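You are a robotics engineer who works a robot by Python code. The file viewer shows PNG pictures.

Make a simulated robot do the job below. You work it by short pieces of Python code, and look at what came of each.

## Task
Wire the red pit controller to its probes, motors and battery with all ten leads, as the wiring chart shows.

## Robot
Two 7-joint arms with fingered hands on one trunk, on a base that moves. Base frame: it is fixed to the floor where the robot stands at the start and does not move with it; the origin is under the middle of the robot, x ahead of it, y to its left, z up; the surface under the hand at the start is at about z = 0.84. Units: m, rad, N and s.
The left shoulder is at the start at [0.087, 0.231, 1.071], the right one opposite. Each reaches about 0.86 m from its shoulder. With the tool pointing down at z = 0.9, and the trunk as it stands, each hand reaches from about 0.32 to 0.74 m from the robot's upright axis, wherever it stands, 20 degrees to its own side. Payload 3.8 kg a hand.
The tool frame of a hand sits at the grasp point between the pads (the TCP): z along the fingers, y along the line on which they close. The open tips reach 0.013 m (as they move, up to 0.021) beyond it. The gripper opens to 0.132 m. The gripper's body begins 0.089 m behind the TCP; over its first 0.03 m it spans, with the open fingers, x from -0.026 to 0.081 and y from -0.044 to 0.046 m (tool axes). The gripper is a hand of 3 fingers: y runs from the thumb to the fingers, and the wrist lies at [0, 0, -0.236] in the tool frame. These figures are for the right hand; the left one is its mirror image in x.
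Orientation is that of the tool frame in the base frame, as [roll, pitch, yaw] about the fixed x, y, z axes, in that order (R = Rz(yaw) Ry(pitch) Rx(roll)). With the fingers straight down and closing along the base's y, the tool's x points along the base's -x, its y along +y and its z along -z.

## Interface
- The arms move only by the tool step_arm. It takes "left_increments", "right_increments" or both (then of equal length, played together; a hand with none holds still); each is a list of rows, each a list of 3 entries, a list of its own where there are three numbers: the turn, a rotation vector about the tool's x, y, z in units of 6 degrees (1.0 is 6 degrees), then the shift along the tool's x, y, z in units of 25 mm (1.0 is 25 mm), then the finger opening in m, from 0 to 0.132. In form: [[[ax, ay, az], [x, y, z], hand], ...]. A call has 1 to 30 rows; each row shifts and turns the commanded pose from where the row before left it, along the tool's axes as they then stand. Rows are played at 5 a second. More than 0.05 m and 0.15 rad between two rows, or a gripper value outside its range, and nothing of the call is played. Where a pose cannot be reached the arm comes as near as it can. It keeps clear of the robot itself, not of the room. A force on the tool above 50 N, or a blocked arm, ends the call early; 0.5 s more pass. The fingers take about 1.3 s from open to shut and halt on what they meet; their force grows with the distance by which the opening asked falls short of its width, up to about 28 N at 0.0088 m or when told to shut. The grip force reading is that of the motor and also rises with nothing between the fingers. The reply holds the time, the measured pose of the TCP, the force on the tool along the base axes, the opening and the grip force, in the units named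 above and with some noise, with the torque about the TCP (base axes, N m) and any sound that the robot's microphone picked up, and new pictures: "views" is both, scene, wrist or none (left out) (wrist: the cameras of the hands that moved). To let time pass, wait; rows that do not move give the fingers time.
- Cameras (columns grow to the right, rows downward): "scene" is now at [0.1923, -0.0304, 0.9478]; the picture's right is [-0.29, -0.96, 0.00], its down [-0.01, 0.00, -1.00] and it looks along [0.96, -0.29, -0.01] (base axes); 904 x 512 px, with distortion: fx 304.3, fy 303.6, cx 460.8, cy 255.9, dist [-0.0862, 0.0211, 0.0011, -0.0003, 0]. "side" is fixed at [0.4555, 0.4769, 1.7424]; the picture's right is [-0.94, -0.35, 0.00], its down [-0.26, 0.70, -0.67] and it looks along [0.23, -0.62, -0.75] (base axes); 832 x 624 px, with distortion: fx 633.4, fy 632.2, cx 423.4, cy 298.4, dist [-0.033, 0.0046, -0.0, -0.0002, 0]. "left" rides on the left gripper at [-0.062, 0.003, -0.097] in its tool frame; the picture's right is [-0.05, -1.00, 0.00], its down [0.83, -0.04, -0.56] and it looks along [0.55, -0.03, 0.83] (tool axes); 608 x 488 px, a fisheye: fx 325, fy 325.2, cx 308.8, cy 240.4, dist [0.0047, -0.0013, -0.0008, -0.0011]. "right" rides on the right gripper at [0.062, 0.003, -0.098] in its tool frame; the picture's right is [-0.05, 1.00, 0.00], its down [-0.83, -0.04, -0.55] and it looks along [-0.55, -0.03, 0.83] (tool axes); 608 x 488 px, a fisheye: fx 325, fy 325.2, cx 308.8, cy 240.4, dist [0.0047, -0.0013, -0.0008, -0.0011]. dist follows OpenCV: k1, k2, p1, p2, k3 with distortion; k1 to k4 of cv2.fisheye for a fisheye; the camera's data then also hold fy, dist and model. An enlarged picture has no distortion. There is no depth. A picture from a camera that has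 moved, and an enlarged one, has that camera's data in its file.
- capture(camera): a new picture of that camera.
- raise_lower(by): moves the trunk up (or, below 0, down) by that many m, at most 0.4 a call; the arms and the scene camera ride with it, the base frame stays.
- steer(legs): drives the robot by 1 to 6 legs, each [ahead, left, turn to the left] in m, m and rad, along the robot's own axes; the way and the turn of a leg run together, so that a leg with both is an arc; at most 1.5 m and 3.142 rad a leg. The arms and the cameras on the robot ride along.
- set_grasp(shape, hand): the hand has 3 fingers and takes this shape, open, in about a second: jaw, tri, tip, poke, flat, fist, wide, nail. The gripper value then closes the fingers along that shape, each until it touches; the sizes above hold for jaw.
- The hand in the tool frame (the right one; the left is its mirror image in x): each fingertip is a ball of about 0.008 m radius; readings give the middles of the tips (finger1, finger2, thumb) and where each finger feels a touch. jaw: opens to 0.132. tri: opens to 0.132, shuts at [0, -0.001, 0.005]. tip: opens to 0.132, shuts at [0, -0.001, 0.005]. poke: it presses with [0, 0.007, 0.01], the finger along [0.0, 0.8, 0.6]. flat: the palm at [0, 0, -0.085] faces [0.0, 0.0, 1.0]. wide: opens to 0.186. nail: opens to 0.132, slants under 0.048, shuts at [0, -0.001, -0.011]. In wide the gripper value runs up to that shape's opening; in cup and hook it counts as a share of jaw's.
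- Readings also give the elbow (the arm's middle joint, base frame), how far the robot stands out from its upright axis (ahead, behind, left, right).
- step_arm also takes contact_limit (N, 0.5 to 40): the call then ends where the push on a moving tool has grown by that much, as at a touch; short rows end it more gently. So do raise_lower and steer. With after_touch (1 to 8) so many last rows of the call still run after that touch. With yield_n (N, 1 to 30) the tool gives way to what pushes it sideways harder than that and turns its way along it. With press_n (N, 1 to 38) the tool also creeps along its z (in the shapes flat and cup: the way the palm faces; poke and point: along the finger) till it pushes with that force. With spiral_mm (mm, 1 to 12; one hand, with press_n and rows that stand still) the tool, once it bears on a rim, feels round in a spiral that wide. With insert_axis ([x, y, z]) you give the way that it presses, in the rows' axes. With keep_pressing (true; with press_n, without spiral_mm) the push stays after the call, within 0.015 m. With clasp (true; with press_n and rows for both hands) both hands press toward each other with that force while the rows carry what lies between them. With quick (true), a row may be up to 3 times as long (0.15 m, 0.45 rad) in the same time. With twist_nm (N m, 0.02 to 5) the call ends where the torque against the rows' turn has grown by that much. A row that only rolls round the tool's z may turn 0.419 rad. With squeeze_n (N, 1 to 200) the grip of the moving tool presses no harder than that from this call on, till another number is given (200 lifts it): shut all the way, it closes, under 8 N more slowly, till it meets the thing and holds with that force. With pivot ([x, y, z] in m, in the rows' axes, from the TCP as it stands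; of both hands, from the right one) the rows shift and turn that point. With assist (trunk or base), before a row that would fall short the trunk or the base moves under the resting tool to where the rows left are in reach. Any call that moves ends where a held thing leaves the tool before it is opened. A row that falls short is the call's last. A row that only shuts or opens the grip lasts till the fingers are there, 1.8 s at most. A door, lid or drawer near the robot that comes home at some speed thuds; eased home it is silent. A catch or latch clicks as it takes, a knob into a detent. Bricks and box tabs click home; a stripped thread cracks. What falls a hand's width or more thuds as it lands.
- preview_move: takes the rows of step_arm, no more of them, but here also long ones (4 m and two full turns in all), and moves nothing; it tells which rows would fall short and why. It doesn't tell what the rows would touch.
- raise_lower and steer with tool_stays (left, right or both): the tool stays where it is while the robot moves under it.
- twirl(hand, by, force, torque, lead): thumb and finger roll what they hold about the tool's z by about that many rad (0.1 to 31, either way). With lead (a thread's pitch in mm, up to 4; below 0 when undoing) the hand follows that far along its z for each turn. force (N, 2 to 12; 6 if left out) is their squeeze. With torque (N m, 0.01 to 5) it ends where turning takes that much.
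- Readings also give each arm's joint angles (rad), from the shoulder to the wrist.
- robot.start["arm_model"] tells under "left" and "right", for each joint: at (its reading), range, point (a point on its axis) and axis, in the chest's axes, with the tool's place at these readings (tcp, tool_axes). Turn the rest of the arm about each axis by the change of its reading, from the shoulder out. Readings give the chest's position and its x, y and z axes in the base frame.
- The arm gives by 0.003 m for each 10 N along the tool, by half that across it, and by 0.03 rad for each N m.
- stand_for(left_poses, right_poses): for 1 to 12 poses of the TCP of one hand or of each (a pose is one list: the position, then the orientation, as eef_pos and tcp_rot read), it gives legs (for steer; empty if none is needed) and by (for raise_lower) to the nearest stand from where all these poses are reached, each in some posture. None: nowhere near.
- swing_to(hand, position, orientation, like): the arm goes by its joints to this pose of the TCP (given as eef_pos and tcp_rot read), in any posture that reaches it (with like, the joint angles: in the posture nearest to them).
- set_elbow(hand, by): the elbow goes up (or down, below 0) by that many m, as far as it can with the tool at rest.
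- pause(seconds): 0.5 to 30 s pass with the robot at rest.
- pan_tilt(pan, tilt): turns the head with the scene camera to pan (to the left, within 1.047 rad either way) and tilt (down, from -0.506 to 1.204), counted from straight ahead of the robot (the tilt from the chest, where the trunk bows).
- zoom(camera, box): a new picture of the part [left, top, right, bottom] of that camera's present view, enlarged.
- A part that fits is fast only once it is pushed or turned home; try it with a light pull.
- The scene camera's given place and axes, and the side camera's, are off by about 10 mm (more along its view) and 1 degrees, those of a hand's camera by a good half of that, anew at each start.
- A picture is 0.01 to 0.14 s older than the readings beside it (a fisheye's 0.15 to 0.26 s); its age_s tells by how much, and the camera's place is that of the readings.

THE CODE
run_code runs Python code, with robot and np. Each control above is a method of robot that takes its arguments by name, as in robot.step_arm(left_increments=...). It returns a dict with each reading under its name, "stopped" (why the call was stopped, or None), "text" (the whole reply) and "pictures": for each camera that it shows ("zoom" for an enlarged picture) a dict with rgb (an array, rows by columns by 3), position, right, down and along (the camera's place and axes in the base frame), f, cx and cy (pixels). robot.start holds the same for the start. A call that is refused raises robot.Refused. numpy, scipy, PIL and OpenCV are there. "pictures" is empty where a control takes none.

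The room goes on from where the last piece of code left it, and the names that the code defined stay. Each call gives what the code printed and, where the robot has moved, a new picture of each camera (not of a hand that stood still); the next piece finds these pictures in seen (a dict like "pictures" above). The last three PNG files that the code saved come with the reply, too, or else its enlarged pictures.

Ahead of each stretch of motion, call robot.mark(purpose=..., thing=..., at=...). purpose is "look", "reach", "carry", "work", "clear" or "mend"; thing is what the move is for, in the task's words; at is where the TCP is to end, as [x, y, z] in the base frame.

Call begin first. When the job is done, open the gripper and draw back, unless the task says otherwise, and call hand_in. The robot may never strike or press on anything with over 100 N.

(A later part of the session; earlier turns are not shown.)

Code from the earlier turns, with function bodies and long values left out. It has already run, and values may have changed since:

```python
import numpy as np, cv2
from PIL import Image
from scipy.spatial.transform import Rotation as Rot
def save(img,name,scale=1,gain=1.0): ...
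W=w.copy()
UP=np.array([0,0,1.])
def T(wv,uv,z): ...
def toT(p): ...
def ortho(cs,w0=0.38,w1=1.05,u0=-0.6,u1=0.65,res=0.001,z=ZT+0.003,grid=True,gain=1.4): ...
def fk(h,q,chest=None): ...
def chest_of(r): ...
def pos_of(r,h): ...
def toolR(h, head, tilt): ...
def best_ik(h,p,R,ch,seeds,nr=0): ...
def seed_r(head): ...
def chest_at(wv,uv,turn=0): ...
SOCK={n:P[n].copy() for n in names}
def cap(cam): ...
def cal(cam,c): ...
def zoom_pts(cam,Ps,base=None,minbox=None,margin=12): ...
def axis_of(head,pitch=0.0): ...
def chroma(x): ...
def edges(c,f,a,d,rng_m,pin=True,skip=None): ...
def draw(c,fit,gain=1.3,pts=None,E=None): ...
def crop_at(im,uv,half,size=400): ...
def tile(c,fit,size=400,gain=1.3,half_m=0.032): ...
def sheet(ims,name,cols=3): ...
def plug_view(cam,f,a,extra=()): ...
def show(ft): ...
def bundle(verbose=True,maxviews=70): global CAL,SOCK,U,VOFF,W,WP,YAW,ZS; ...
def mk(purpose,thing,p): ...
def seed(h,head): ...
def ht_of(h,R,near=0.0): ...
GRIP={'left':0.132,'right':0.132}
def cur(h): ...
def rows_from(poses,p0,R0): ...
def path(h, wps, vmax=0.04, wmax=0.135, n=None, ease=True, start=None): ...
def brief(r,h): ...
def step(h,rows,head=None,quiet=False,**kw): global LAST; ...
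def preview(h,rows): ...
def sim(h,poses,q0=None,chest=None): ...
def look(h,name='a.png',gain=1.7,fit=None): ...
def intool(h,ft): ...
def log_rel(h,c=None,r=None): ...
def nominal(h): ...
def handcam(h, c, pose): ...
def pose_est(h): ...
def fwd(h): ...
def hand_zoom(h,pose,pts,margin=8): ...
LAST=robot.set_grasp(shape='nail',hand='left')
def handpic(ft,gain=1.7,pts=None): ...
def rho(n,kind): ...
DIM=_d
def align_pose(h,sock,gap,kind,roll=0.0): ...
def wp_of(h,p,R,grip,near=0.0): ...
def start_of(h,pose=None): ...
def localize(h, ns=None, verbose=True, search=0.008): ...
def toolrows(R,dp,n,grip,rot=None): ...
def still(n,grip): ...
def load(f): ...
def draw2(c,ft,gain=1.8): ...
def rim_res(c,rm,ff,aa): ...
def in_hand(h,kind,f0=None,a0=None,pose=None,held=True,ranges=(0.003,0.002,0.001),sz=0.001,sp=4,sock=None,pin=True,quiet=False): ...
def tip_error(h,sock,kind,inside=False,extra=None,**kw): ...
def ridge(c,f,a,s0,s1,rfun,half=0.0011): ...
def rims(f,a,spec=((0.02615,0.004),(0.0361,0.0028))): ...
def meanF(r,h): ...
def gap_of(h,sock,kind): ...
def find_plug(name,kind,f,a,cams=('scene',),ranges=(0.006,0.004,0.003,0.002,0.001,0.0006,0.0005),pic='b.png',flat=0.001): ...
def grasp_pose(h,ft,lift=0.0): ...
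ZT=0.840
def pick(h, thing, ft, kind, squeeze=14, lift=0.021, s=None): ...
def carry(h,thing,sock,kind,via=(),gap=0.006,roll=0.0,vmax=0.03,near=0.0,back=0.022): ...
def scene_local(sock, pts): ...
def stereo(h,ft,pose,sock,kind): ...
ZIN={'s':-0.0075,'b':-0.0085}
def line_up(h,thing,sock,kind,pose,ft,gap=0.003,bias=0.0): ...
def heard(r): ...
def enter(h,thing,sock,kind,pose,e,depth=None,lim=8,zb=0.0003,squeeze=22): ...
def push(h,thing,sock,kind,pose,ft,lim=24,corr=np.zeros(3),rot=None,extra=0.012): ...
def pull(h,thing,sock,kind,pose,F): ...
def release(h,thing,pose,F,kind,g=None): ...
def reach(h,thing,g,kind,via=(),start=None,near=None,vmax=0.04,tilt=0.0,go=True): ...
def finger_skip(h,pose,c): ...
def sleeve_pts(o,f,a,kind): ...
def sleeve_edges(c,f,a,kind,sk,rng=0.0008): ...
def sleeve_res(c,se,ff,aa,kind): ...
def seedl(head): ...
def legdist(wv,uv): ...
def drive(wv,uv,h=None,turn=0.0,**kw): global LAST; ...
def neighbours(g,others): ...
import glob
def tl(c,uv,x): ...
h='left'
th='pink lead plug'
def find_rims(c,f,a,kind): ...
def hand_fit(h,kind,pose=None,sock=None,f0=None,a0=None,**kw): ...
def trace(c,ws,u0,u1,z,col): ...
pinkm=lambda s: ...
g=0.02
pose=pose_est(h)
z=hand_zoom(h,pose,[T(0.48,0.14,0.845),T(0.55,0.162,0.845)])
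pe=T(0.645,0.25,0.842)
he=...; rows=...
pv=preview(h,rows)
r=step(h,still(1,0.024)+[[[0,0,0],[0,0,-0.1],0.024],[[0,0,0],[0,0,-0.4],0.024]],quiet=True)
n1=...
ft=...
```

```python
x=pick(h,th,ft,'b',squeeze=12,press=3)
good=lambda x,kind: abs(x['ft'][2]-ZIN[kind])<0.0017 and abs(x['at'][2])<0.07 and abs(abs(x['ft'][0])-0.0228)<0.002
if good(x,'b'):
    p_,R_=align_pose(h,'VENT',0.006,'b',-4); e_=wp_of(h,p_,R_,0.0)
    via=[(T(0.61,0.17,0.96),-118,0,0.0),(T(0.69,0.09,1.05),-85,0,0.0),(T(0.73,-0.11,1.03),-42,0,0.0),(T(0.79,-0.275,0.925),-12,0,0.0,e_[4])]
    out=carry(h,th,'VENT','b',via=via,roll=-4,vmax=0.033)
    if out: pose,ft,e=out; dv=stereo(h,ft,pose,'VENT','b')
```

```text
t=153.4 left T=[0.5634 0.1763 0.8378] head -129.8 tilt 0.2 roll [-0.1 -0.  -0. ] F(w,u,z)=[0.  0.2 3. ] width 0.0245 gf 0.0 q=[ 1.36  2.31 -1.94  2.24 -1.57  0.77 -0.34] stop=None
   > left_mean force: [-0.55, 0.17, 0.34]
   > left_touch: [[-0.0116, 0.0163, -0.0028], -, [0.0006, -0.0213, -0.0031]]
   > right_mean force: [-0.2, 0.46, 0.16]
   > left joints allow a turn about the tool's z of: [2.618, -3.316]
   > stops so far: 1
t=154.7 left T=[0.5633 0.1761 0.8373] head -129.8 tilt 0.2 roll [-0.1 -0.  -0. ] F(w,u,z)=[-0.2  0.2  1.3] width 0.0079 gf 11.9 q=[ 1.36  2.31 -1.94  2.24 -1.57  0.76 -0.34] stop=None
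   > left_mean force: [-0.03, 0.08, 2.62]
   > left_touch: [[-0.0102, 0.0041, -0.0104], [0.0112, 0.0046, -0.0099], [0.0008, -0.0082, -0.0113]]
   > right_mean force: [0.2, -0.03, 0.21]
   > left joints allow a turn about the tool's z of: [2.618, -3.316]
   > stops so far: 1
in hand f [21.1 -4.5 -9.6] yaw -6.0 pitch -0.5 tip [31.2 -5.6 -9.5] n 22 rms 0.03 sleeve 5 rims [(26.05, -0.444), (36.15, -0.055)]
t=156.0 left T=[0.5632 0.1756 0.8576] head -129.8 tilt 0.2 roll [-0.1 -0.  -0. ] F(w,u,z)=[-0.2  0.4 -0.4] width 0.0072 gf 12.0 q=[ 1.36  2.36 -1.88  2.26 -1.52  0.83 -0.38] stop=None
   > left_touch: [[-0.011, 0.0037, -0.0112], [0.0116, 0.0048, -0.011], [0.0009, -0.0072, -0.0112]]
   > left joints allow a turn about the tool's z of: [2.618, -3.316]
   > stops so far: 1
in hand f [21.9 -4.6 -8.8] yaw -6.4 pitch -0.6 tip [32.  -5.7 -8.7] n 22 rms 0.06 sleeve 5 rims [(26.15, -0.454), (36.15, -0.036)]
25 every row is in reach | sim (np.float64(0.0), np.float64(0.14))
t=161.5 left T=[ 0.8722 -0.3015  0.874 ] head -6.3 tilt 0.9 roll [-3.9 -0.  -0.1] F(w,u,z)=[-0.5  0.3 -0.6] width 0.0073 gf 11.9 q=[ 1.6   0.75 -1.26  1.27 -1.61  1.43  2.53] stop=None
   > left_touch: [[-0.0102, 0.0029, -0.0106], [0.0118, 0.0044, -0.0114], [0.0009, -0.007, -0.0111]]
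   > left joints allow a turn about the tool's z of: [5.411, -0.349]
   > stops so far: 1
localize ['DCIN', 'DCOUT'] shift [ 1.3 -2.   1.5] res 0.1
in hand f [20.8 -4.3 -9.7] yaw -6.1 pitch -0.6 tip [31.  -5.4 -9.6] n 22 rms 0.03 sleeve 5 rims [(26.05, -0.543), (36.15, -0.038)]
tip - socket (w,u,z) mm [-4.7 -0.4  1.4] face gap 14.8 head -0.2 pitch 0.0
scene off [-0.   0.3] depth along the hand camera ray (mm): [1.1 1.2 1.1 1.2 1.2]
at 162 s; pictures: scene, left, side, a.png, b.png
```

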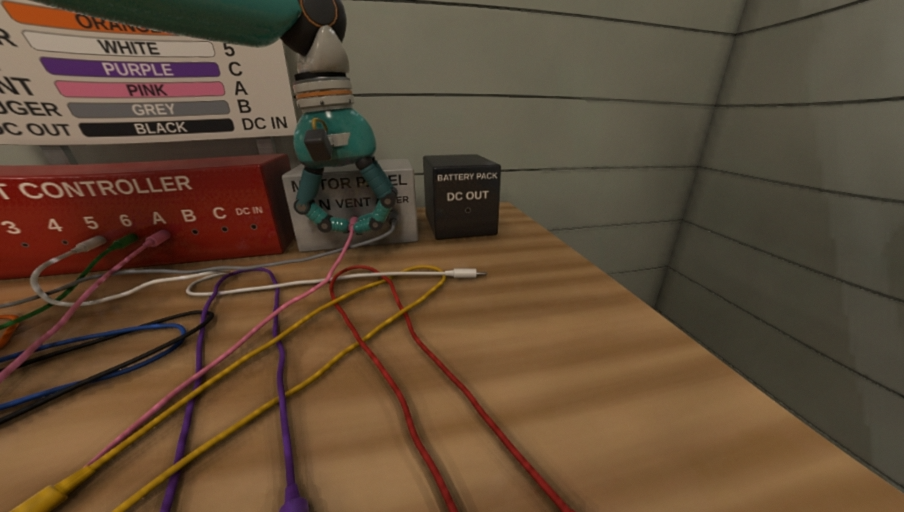

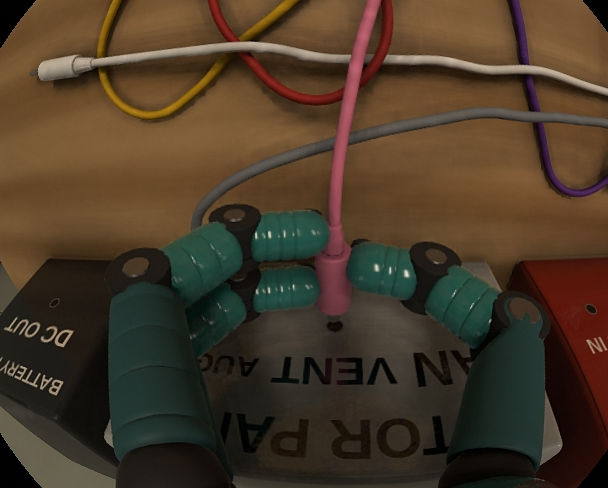

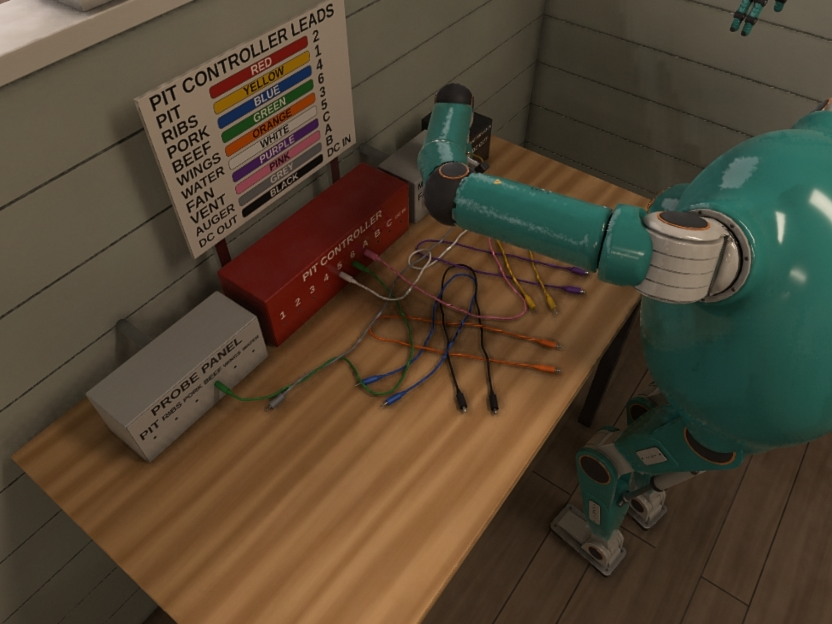

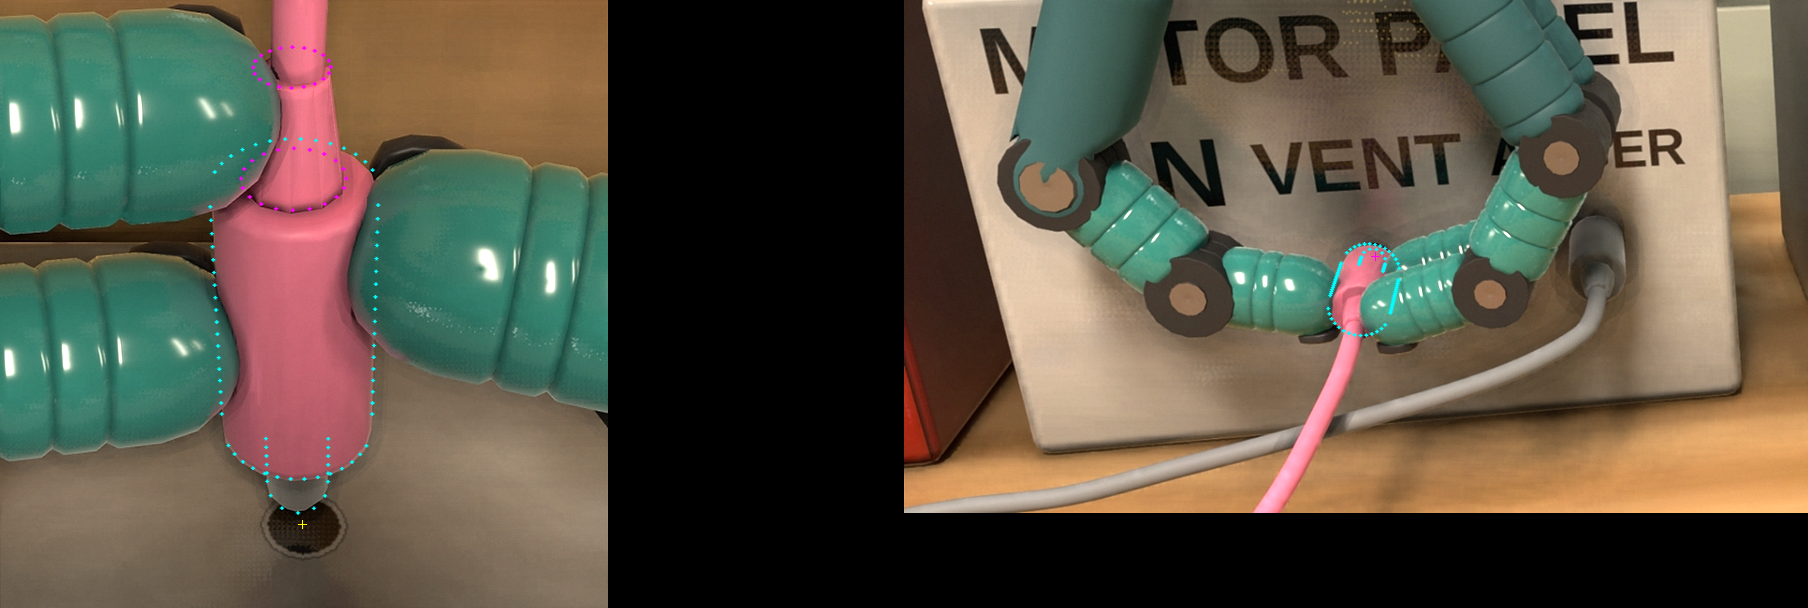

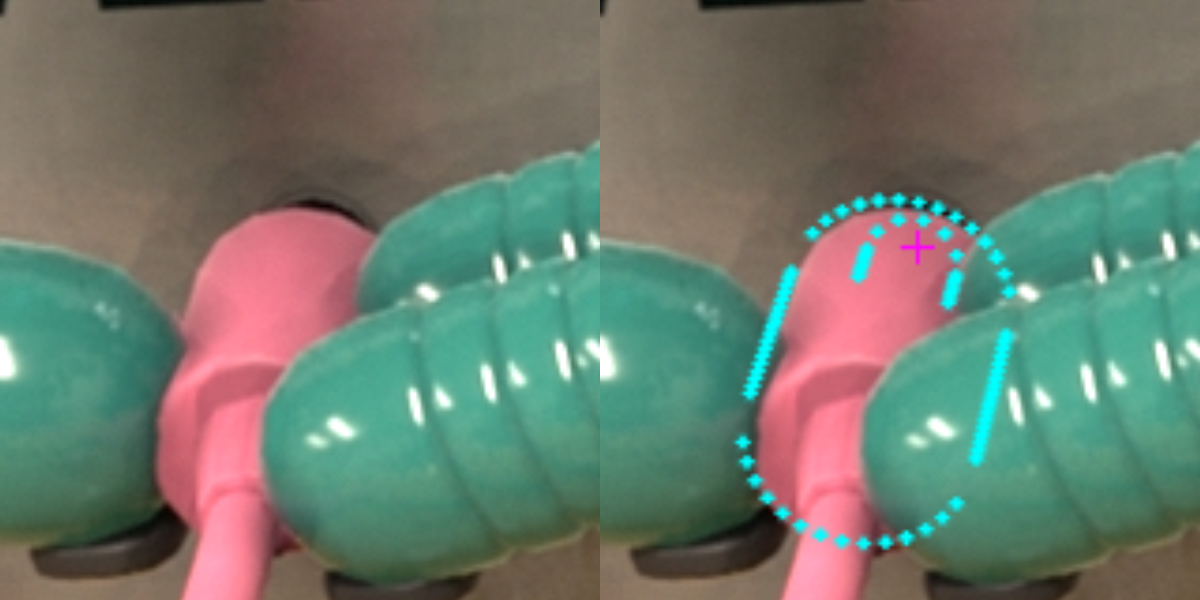

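```python
src='''
def seat(h,th,sock,kind,pose,e,zb=0.0002,corr=0.0005,lim=20):
    pose,ft,e,F=enter(h,th,sock,kind,pose,e,zb=zb); Lp=DIM[kind]['Lp']
    if e[0]<(0.004 if kind=='s' else 0.0028) or np.hypot(F[1],F[2])>3.5 or LAST['stopped']: print('CHECK entry',LAST.get(h+'_touch')); return False,pose,ft,F
    pose,ft,F,hd=push(h,th,sock,kind,pose,ft,lim=lim,corr=UP*corr)
    if not hd or (SOCK[sock]-ft['f'])@W>0.0013: print('CHECK push'); return False,pose,ft,F
    ok,pose,F=pull(h,th,sock,kind,pose,F); print('HOLDS' if ok else 'CHECK pull'); return ok,pose,ft,F
good=lambda x,kind: abs(x['ft'][2]-ZIN[kind])<0.0017 and abs(x['at'][2])<0.07 and abs(abs(x['ft'][0])-0.0228)<0.002
'''
open('lib19.py','w').write(src); exec(src)
ok,pose,ft,F=seat(h,th,'VENT','b',pose,e+toT(dv))
```

```text
entered: F [-3.9  0.9  0.3] tq [ 0.01 -0.03  0.04] gf 21.6 [] 
localize ['DCIN', 'DCOUT'] shift [ 0.8 -1.6  1.1] res 0.0
in hand f [21.9 -4.5 -8.4] yaw -6.2 pitch 1.6 tip [32.  -5.6 -8.7] n 14 rms 0.03 sleeve 5 rims [(26.05, -0.543), (36.2, -0.031)]
tip - socket (w,u,z) mm [3.4 0.2 0.2] face gap 6.8 head 0.1 pitch 2.2
pushed: F [-8.4  2.8  2.2] tq [-0.04 -0.07  0.05] gf 22.1 ['heard: snap'] stopped in row 9 (left hand): the force on the tool changed  [[-0.0109, 0.004, -0.0108], [0.0113, 0.0042, -0.0098], [0.0001, -0.0065, -0.0105]]
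localize ['DCOUT'] shift [ 0.5 -0.1  0.8] res 0.0
in hand f [21.  -4.6 -8.1] yaw -6.4 pitch 0.7 tip [31.1 -5.7 -8.2] n 13 rms 0.03 sleeve 5 rims [(26.0, -0.547), (36.2, -0.038)]
tip - socket (w,u,z) mm [9.7 0.5 0.3] face gap 0.4 head 0.2 pitch 1.0
pull F [3.3 1.  0.9] gap 0.2 []
HOLDS
at 167 s; pictures: scene, left, side, a.png
```

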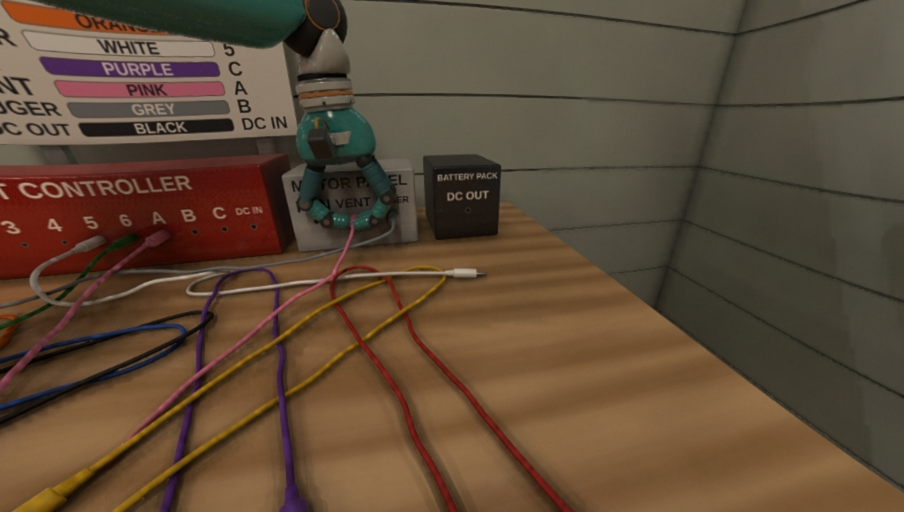

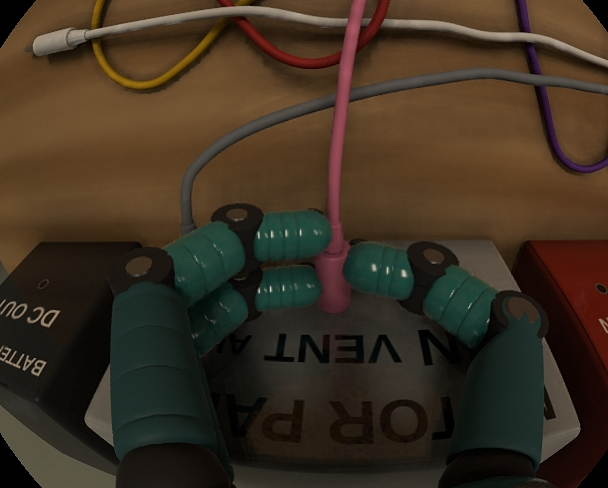

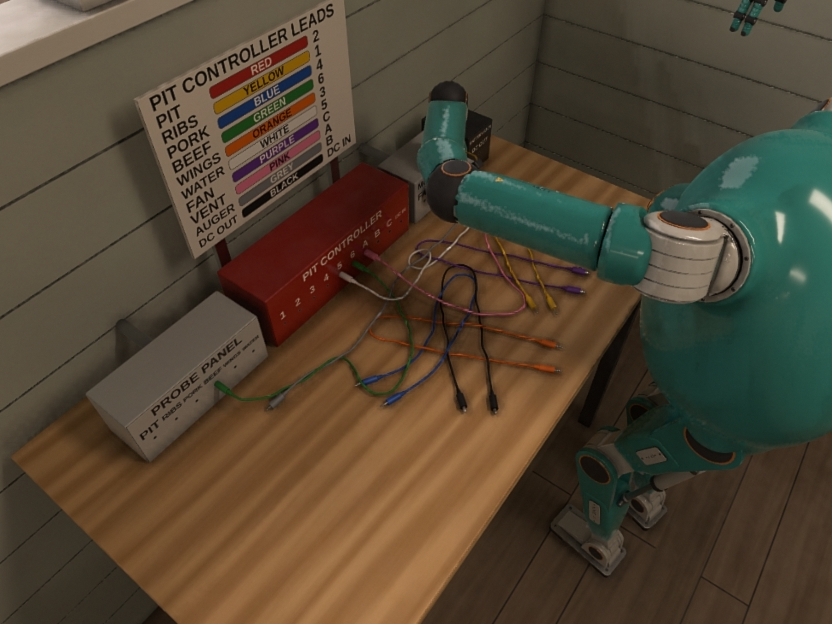

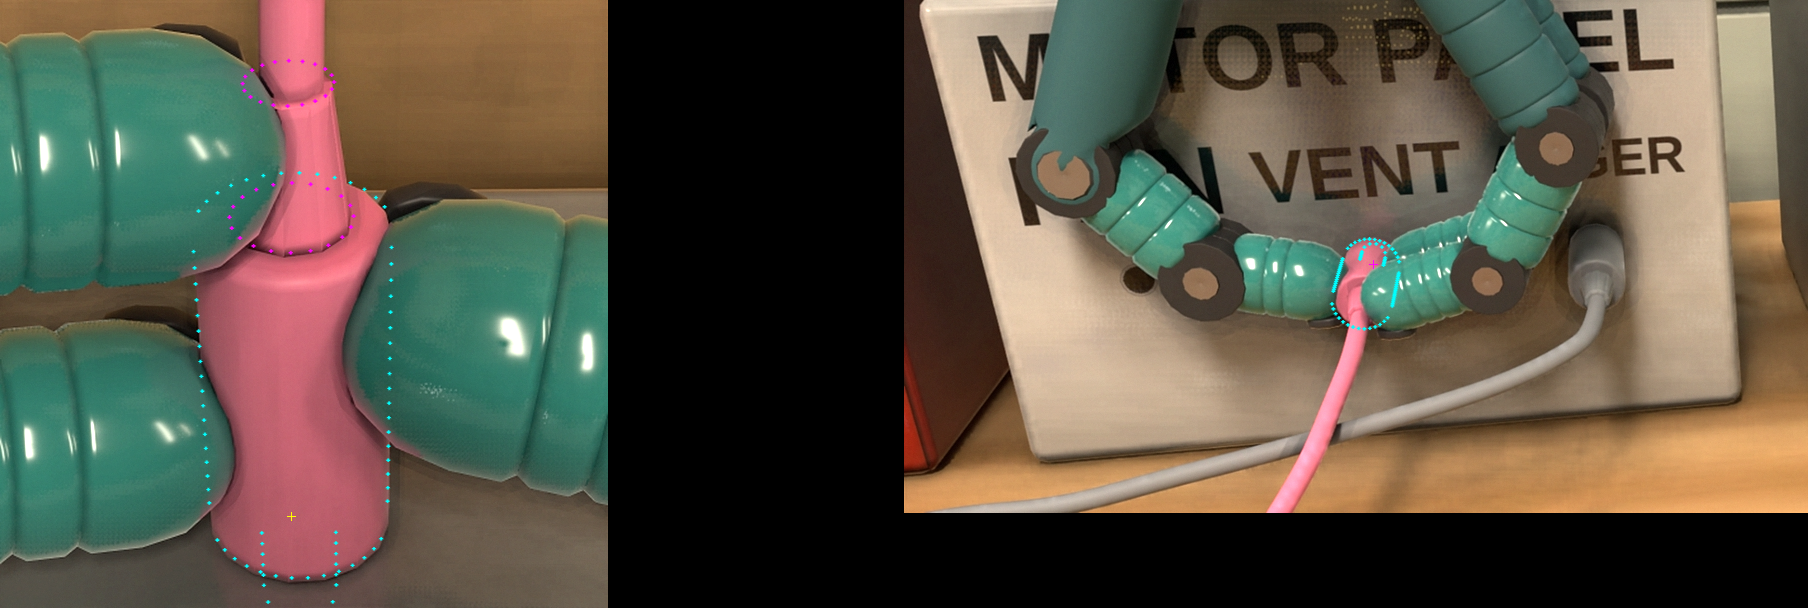

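```python
sd=cal('side',cap('side')); save(ortho([sd],w0=0.40,u0=-0.55,u1=0.5,res=0.0008),'a.png')
sc=cal('scene',cap('scene')); save(ortho([sc],w0=0.45,u0=-0.55,u1=0.15,res=0.0006),'b.png')
print(chest_at(0.28,-0.301,np.radians(-11.9)),chest_of(LAST)); print(seedl(0),seed_r(0),seed_r(180))
print(toT(fk('left',LAST['left_joint angles'],chest_of(LAST))[2]))
import time; t0=time.time(); print(best_ik('right',SOCK['B']-W*0.022-UP*0.008,toolR('right',0,0),chest_at(0.28,0.28,0),seed_r(0))); print(time.time()-t0)
```

```text
(array([ 0.1909, -0.3727,  1.1546]), array([[ 0.8482,  0.4762,  0.2317],
       [-0.4593,  0.8793, -0.1257],
       [-0.2636,  0.0002,  0.9646]])) (array([ 0.1917, -0.3691,  1.1558]), array([[ 0.8472,  0.4813,  0.2249],
       [-0.4653,  0.8765, -0.1234],
       [-0.2565, -0.0001,  0.9665]]))
[[1.9, 1.0, -1.9, 1.4, -1.2, 1.0, np.float64(1.6580627893946132)], [1.9, 0.5, -1.8, 1.0, -1.1, 1.2, np.float64(2.258062789394613)]] [[1.2, 2.0, -0.5, 1.7, -0.6, 1.6, np.float64(1.6580627893946132)], [1.5, 1.2, -0.8, 1.0, -0.5, 1.2, np.float64(1.6580627893946132)]] [[1.2, 2.0, -0.5, 1.7, -0.6, 1.6, np.float64(-1.4835298641951802)], [1.5, 1.2, -0.8, 1.0, -0.5, 1.2, np.float64(-1.4835298641951802)]]
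[[ 0.3446 -0.1334  1.1507]
 [ 0.3822 -0.0774  1.165 ]
 [ 0.4769 -0.0597  1.1567]
 [ 0.7032 -0.0473  1.1362]
 [ 0.7776 -0.1132  1.1269]
 [ 0.8818 -0.2858  1.1109]
 [ 0.8827 -0.2898  1.0561]]
(array([ 1.6304,  1.06  , -1.496 ,  0.9994, -1.3762,  1.3589,  1.8406]), np.float64(0.6482743876164772), array([ 0.5328, -0.3074,  1.1701]))
0.05392599105834961
at 167 s; pictures: a.png, b.png
```

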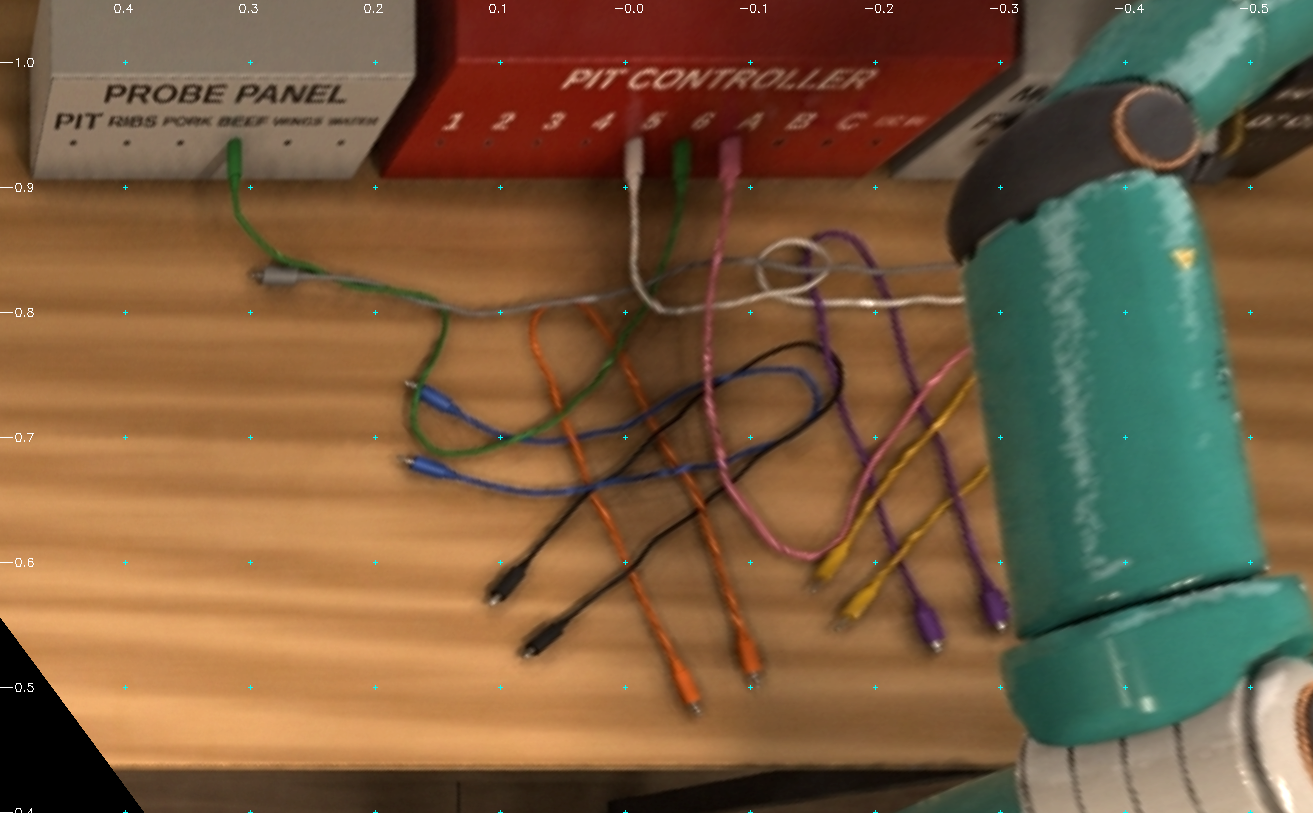

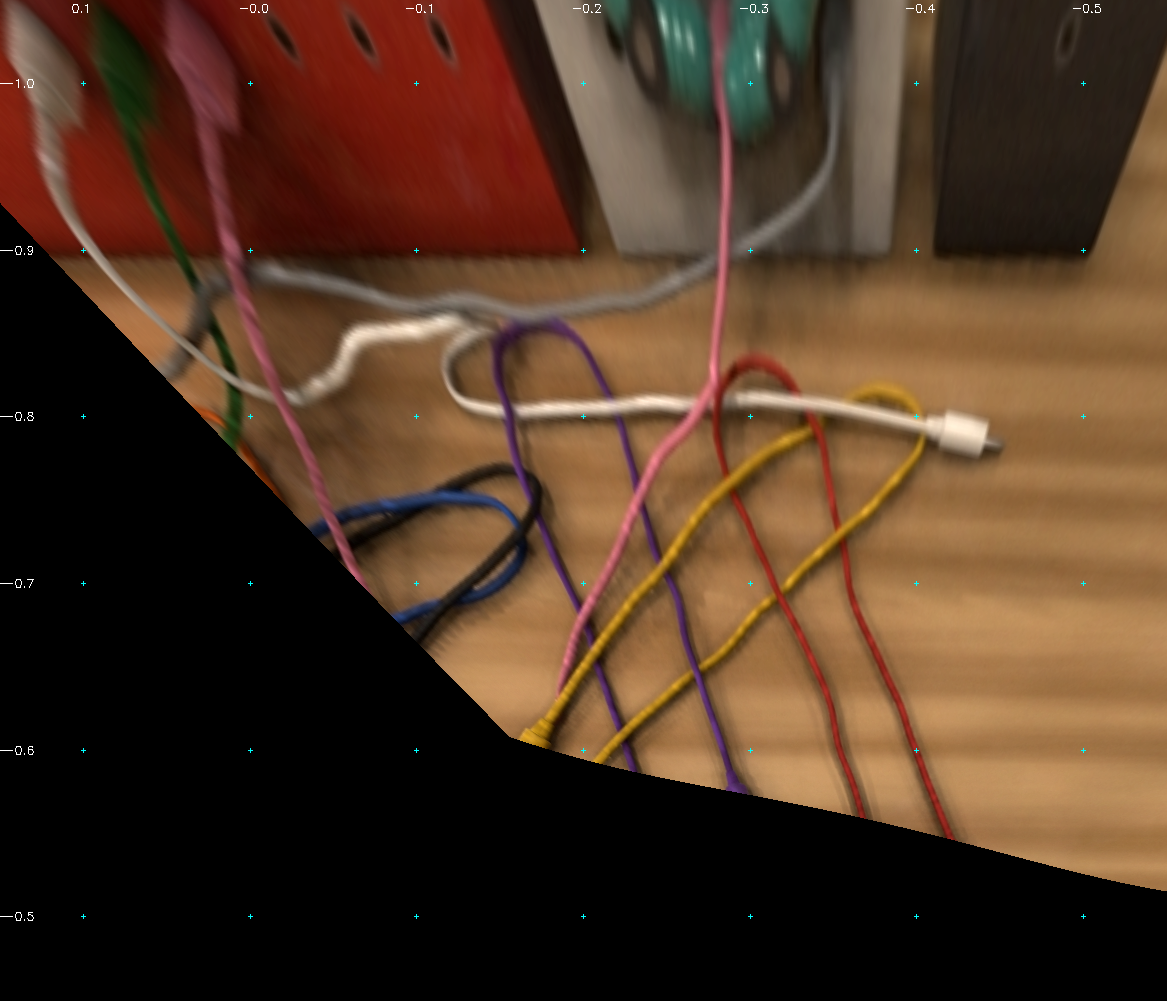

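```python
picks=dict(G=(0.83,0.29,88),B1=(0.68,0.17,78),B2=(0.74,0.165,55),K1=(0.53,0.075,131),K2=(0.574,0.103,140),O1=(0.49,-0.057,198),O2=(0.514,-0.103,196),Y1=(0.555,-0.18,138),Y2=(0.59,-0.155,139),P1=(0.55,-0.30,195),P2=(0.535,-0.247,195),R1=(0.51,-0.433,192),R2=(0.50,-0.38,192),W2=(0.79,-0.442,260))
rolls=dict(PIT=-10,RIBS=-10,PORK=-10,WINGS=10,WATER=10,B=15,C=15,DCIN=15,FAN=-3,DCOUT=0); rolls.update({k:-12 for k in '1234'})
def marg(hh,p,R,hd,stand):
    ch=chest_at(stand[0],stand[1],np.radians(stand[2])); sd_=(seed_r if hh=='right' else seedl)(hd-stand[2])
    if hh=='left': sd_=sd_+[[1.4,2.3,-2.0,2.3,-1.6,0.8,sd_[0][6]+0.4]]
    else: sd_=sd_+[[1.4,2.3,-2.0,2.3,-1.6,0.8,np.clip(0.3+np.radians(100-hd+stand[2]),-2.9,2.9)]]
    b=best_ik(hh,p,R,ch,sd_); rad=np.hypot(toT(p)[0]-stand[0],toT(p)[1]-stand[1])
    if b is None or b[0] is None or b[1]<0.03: return None
    return b[1],rad,b[0]
def table(hh,stand,pk=None,sk=None):
    s=''
    for n,(wv,uv,hd) in (pk or picks).items():
        if hh=='left' and hd>0: hd-=360
        m=marg(hh,T(wv,uv,0.837)-axis_of(hd)*0.022,toolR(hh,hd,0),hd,stand)
        if m and m[1]>0.33: s+='%s(%.2f) '%(n,m[0])
    s+='| '
    for n in (sk or rolls):
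        m=marg(hh,SOCK[n]-W*0.018-UP*0.008,Rot.from_rotvec(W*np.radians(rolls[n])).as_matrix()@toolR(hh,4 if hh=='right' else -4,0),0,stand)
        if m: s+='%s(%.2f) '%(n,m[0])
    print(hh,stand,s)
t0=time.time()
for stand in [(0.28,0.29,0),(0.28,0.29,15),(0.28,0.29,-15),(0.22,0.38,0),(0.22,0.38,10),(0.25,0.34,-10),(0.28,0.15,0),(0.28,0.0,0),(0.28,-0.05,-10)]:
    table('right',stand)
print(time.time()-t0)
```

```text
right (0.28, 0.29, 0) G(0.73) B1(0.44) B2(0.64) K2(0.10) O2(0.10) Y1(0.41) Y2(0.45) P1(0.54) P2(0.49) R1(0.56) R2(0.50) | WINGS(0.75) WATER(0.76) B(0.64) C(0.53) 1(0.56) 2(0.57) 3(0.58) 4(0.58) 
right (0.28, 0.29, 15) G(0.76) B1(0.21) B2(0.39) Y1(0.25) Y2(0.31) P1(0.29) P2(0.24) R1(0.20) R2(0.30) | PORK(0.52) WINGS(0.54) WATER(0.58) B(0.79) C(0.75) DCIN(0.69) FAN(0.72) 1(0.51) 2(0.55) 3(0.59) 4(0.60) 
right (0.28, 0.29, -15) G(0.44) B1(0.69) B2(0.77) K1(0.14) K2(0.32) O1(0.10) O2(0.25) Y1(0.57) Y2(0.62) P1(0.86) P2(0.65) R1(0.76) R2(0.86) | 
right (0.22, 0.38, 0) G(0.70) B1(0.63) B2(0.78) K1(0.19) K2(0.32) O1(0.28) O2(0.46) Y1(0.71) Y2(0.82) P1(0.79) P2(0.68) R2(0.52) | WATER(0.20) 2(0.30) 3(0.34) 4(0.28) 
right (0.22, 0.38, 10) G(0.74) B1(0.47) B2(0.67) K1(0.10) K2(0.20) O1(0.18) O2(0.36) Y1(0.47) Y2(0.54) P1(0.58) P2(0.47) R2(0.24) | WINGS(0.73) WATER(0.73) 1(0.57) 2(0.58) 3(0.59) 4(0.60) 
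right (0.25, 0.34, -10) G(0.65) B1(0.69) B2(0.76) K1(0.18) K2(0.34) O1(0.21) O2(0.38) Y1(0.74) Y2(0.77) P1(0.90) P2(0.83) R1(0.52) R2(0.77) | 
right (0.28, 0.15, 0) G(0.38) B1(0.68) B2(0.77) Y1(0.12) Y2(0.20) P1(0.31) P2(0.17) R1(0.45) R2(0.39) | B(0.76) C(0.74) DCIN(0.71) FAN(0.65) 2(0.36) 3(0.52) 4(0.54) 
right (0.28, 0.0, 0) B1(0.57) B2(0.53) Y1(0.03) Y2(0.17) P1(0.06) R1(0.17) R2(0.04) W2(0.43) | B(0.81) C(0.80) DCIN(0.79) FAN(0.65) DCOUT(0.62) 
right (0.28, -0.05, -10) B1(0.15) K2(0.42) Y2(0.37) P1(0.16) P2(0.13) R1(0.17) R2(0.05) W2(0.49) | B(0.41) C(0.55) DCIN(0.63) FAN(0.60) 
18.55954074859619
at 167 s; pictures: none, as the robot has not moved
```

```python
for stand in [(0.25,0.338,5),(0.25,0.338,10),(0.25,0.338,15),(0.25,0.338,22),(0.25,0.338,30),(0.265,0.318,10),(0.265,0.318,15),(0.265,0.318,25),(0.235,0.357,15),(0.235,0.357,25)]:
    table('right',stand)
print(legdist(0.25,0.338),legdist(0.265,0.318),legdist(0.235,0.357))
```

```text
right (0.25, 0.338, 5) G(0.73) B1(0.43) B2(0.64) K2(0.13) O1(0.06) O2(0.22) Y1(0.50) Y2(0.59) P1(0.54) P2(0.47) R1(0.33) R2(0.50) | WINGS(0.74) WATER(0.74) 1(0.56) 2(0.57) 3(0.58) 4(0.59) 
right (0.25, 0.338, 10) G(0.75) B1(0.36) B2(0.56) K2(0.07) O2(0.18) Y1(0.39) Y2(0.47) P1(0.46) P2(0.38) R1(0.16) R2(0.36) | PORK(0.20) WINGS(0.76) WATER(0.78) B(0.52) 1(0.57) 2(0.58) 3(0.59) 4(0.60) 
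right (0.25, 0.338, 15) G(0.76) B1(0.29) B2(0.48) O2(0.15) Y1(0.31) Y2(0.37) P1(0.39) P2(0.31) R2(0.23) | RIBS(0.25) PORK(0.52) WINGS(0.70) WATER(0.75) B(0.65) C(0.41) 1(0.58) 2(0.59) 3(0.60) 4(0.61) 
right (0.25, 0.338, 22) G(0.78) B1(0.21) B2(0.39) O2(0.13) Y1(0.24) Y2(0.27) P1(0.31) P2(0.23) R2(0.07) | PIT(0.47) RIBS(0.53) PORK(0.49) WINGS(0.62) WATER(0.69) B(0.73) C(0.64) 1(0.59) 2(0.60) 3(0.61) 4(0.63) 
right (0.25, 0.338, 30) G(0.74) B1(0.14) B2(0.31) O2(0.12) Y1(0.19) Y2(0.21) P1(0.13) P2(0.11) | PIT(0.42) RIBS(0.39) PORK(0.38) WINGS(0.57) WATER(0.65) B(0.77) C(0.73) DCIN(0.45) FAN(0.33) 1(0.55) 2(0.61) 3(0.65) 4(0.68) 
right (0.265, 0.318, 10) G(0.75) B1(0.31) B2(0.51) O2(0.09) Y1(0.36) Y2(0.44) P1(0.41) P2(0.34) R1(0.18) R2(0.42) | PORK(0.37) WINGS(0.68) WATER(0.72) B(0.67) C(0.60) 1(0.58) 2(0.58) 3(0.59) 4(0.60) 
right (0.265, 0.318, 15) G(0.76) B1(0.24) B2(0.43) O2(0.07) Y1(0.27) Y2(0.34) P1(0.34) P2(0.27) R2(0.32) | RIBS(0.34) PORK(0.53) WINGS(0.62) WATER(0.67) B(0.72) C(0.66) DCIN(0.50) FAN(0.41) 1(0.58) 2(0.59) 3(0.60) 4(0.61) 
right (0.265, 0.318, 25) G(0.79) B1(0.12) B2(0.30) O2(0.04) Y1(0.19) Y2(0.21) P1(0.21) P2(0.16) R2(0.04) | PIT(0.49) RIBS(0.42) PORK(0.39) WINGS(0.52) WATER(0.59) B(0.80) C(0.77) DCIN(0.69) FAN(0.69) 1(0.50) 2(0.55) 3(0.62) 4(0.64) 
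right (0.235, 0.357, 15) G(0.76) B1(0.34) B2(0.54) K2(0.09) O1(0.06) O2(0.24) Y1(0.34) Y2(0.40) P1(0.45) P2(0.35) R2(0.14) | PORK(0.52) WINGS(0.78) WATER(0.79) B(0.27) 1(0.58) 2(0.59) 3(0.60) 4(0.61) 
right (0.235, 0.357, 25) G(0.80) B1(0.23) B2(0.41) O1(0.04) O2(0.16) Y1(0.26) Y2(0.28) P1(0.29) P2(0.23) | PIT(0.51) RIBS(0.52) PORK(0.51) WINGS(0.68) WATER(0.75) B(0.66) C(0.23) 1(0.60) 2(0.61) 3(0.63) 4(0.65) 
0.2827083302628347 0.2849719284420836 0.28321370023358694
at 167 s; pictures: none, as the robot has not moved
```

```python
ps_=sorted(glob.glob('pics/*scene.png')); print(len(ps_),ps_[:12])
ims=[np.array(Image.open(p_))[...,:3] for p_ in ps_[:6]]; sheet([cv2.resize(i,None,fx=0.8,fy=0.8) for i in ims],'a.png',cols=2)
z=cal('side',zoom_pts('side',[T(0.66,0.2,0.84),T(0.76,0.2,0.84),T(0.66,0.08,0.84),T(0.76,0.08,0.84)])); save(z['rgb'],'b.png',1,1.4)
z=cal('side',zoom_pts('side',[T(0.80,0.33,0.84),T(0.87,0.33,0.84),T(0.8,0.2,0.84)])); save(z['rgb'],'c.png',1,1.4)
```

```text
161 ['pics/000_scene.png', 'pics/001_scene.png', 'pics/031_scene.png', 'pics/034_scene.png', 'pics/039_scene.png', 'pics/040_scene.png', 'pics/041_scene.png', 'pics/042_scene.png', 'pics/057_scene.png', 'pics/058_scene.png', 'pics/059_scene.png', 'pics/060_scene.png']
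at 167 s; pictures: a.png, b.png, c.png
```

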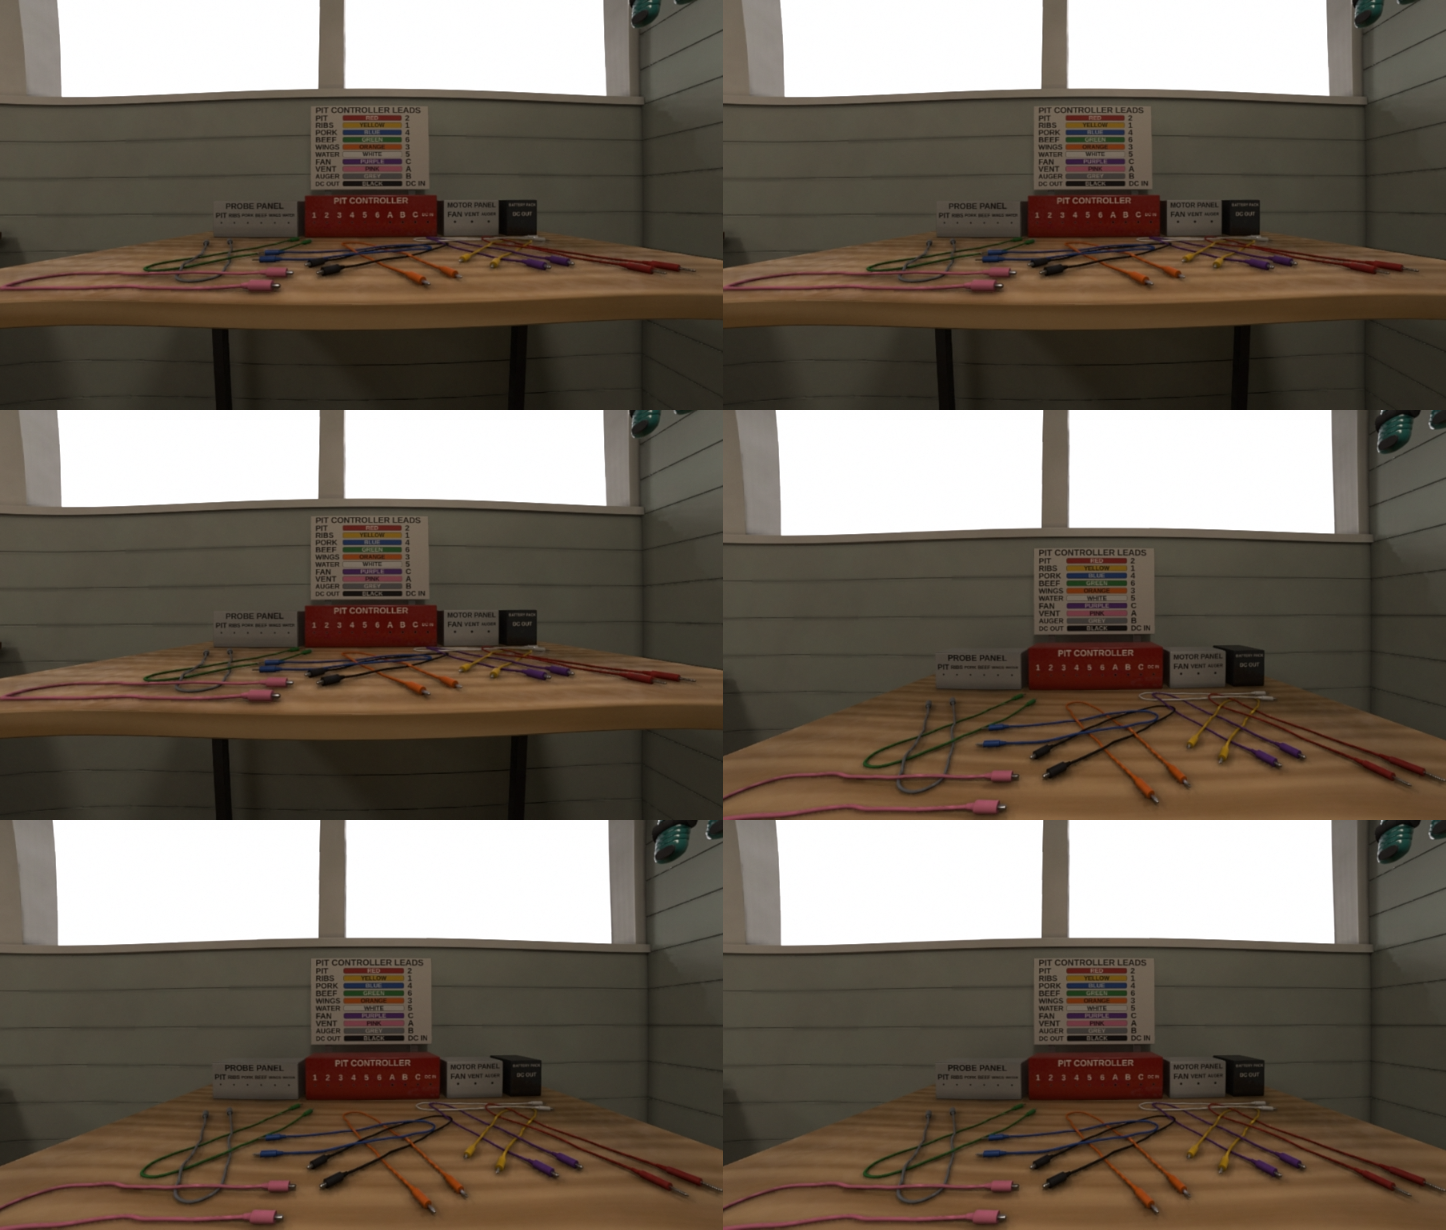

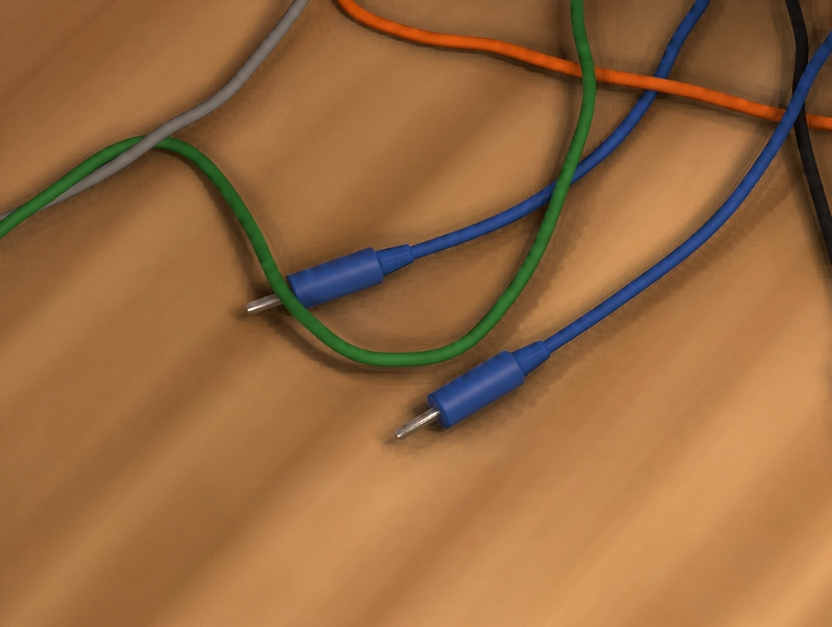

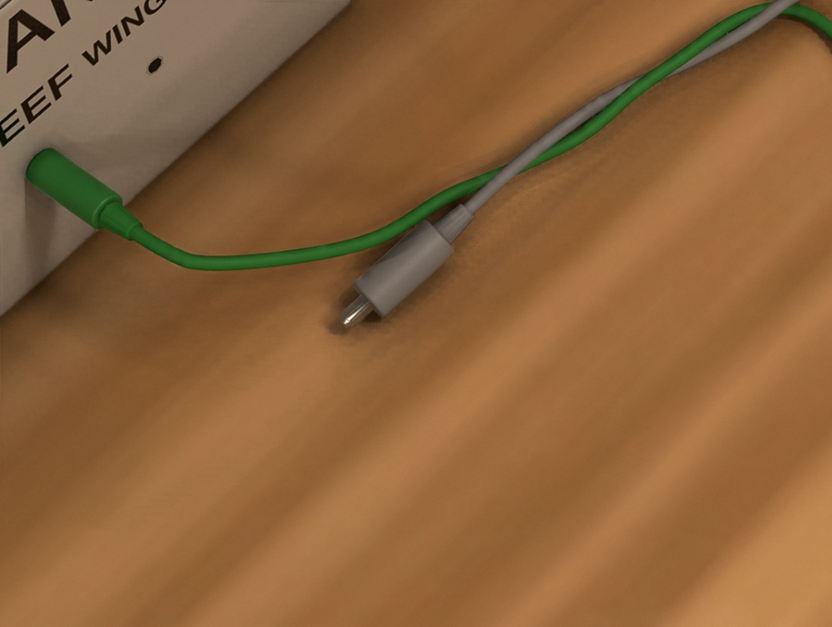

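```python
st,up=release(h,th,pose,F,'b')
pk=T(0.69,-0.05,1.0); mk('clear',th,pk)
rows,ps,he=path(h,[up,(T(0.82,-0.27,0.94),-14,0,0.022),(pk,-45,0,0.022)],start=st); pv=preview(h,rows); print(len(rows),pv[:60])
assert pv.startswith('every')
r=step(h,rows,head=he)
mk('reach','blue lead plug',T(0.727,0.147,0.85))
LAST=robot.set_grasp(shape='nail',hand='right'); print(LAST['right_shape'],LAST['right_width'],LAST['stopped']); GRIP['right']=float(min(0.132,LAST['right_width']))
drive(0.235,0.355,'right',turn=13)
```

```text
released, width 0.0178 [] [None, [0.0118, 0.044, -0.0102], None]
11 every row is in reach
left fingertips at the last pose, as n
t=170.3 left T=[ 0.6884 -0.0498  0.9984] head -45.1 tilt -0.0 roll [-0.1  0.   0. ] F(w,u,z)=[0.6 0.5 0.6] width 0.0211 gf 0.1 q=[ 1.45  1.78 -1.02  2.26 -1.3   1.5   1.87] stop=None
   > left joints allow a turn about the tool's z of: [4.887, -1.047]
   > stops so far: 1
nail 0.1319 None
base [ 0.234  0.373 13.331] None []
t=177.4 right T=[0.6215 0.0419 1.2122] head 13.6 tilt -0.0 roll [-0.1 -0.  -0. ] F(w,u,z)=[-0.2  0.1  0.5] width 0.1319 gf 0.1 q=[ 0.69  2.53 -0.24  1.81 -0.64  1.64  1.72] stop=None
   > stops so far: 1
at 177 s; pictures: scene, right, left, side
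```

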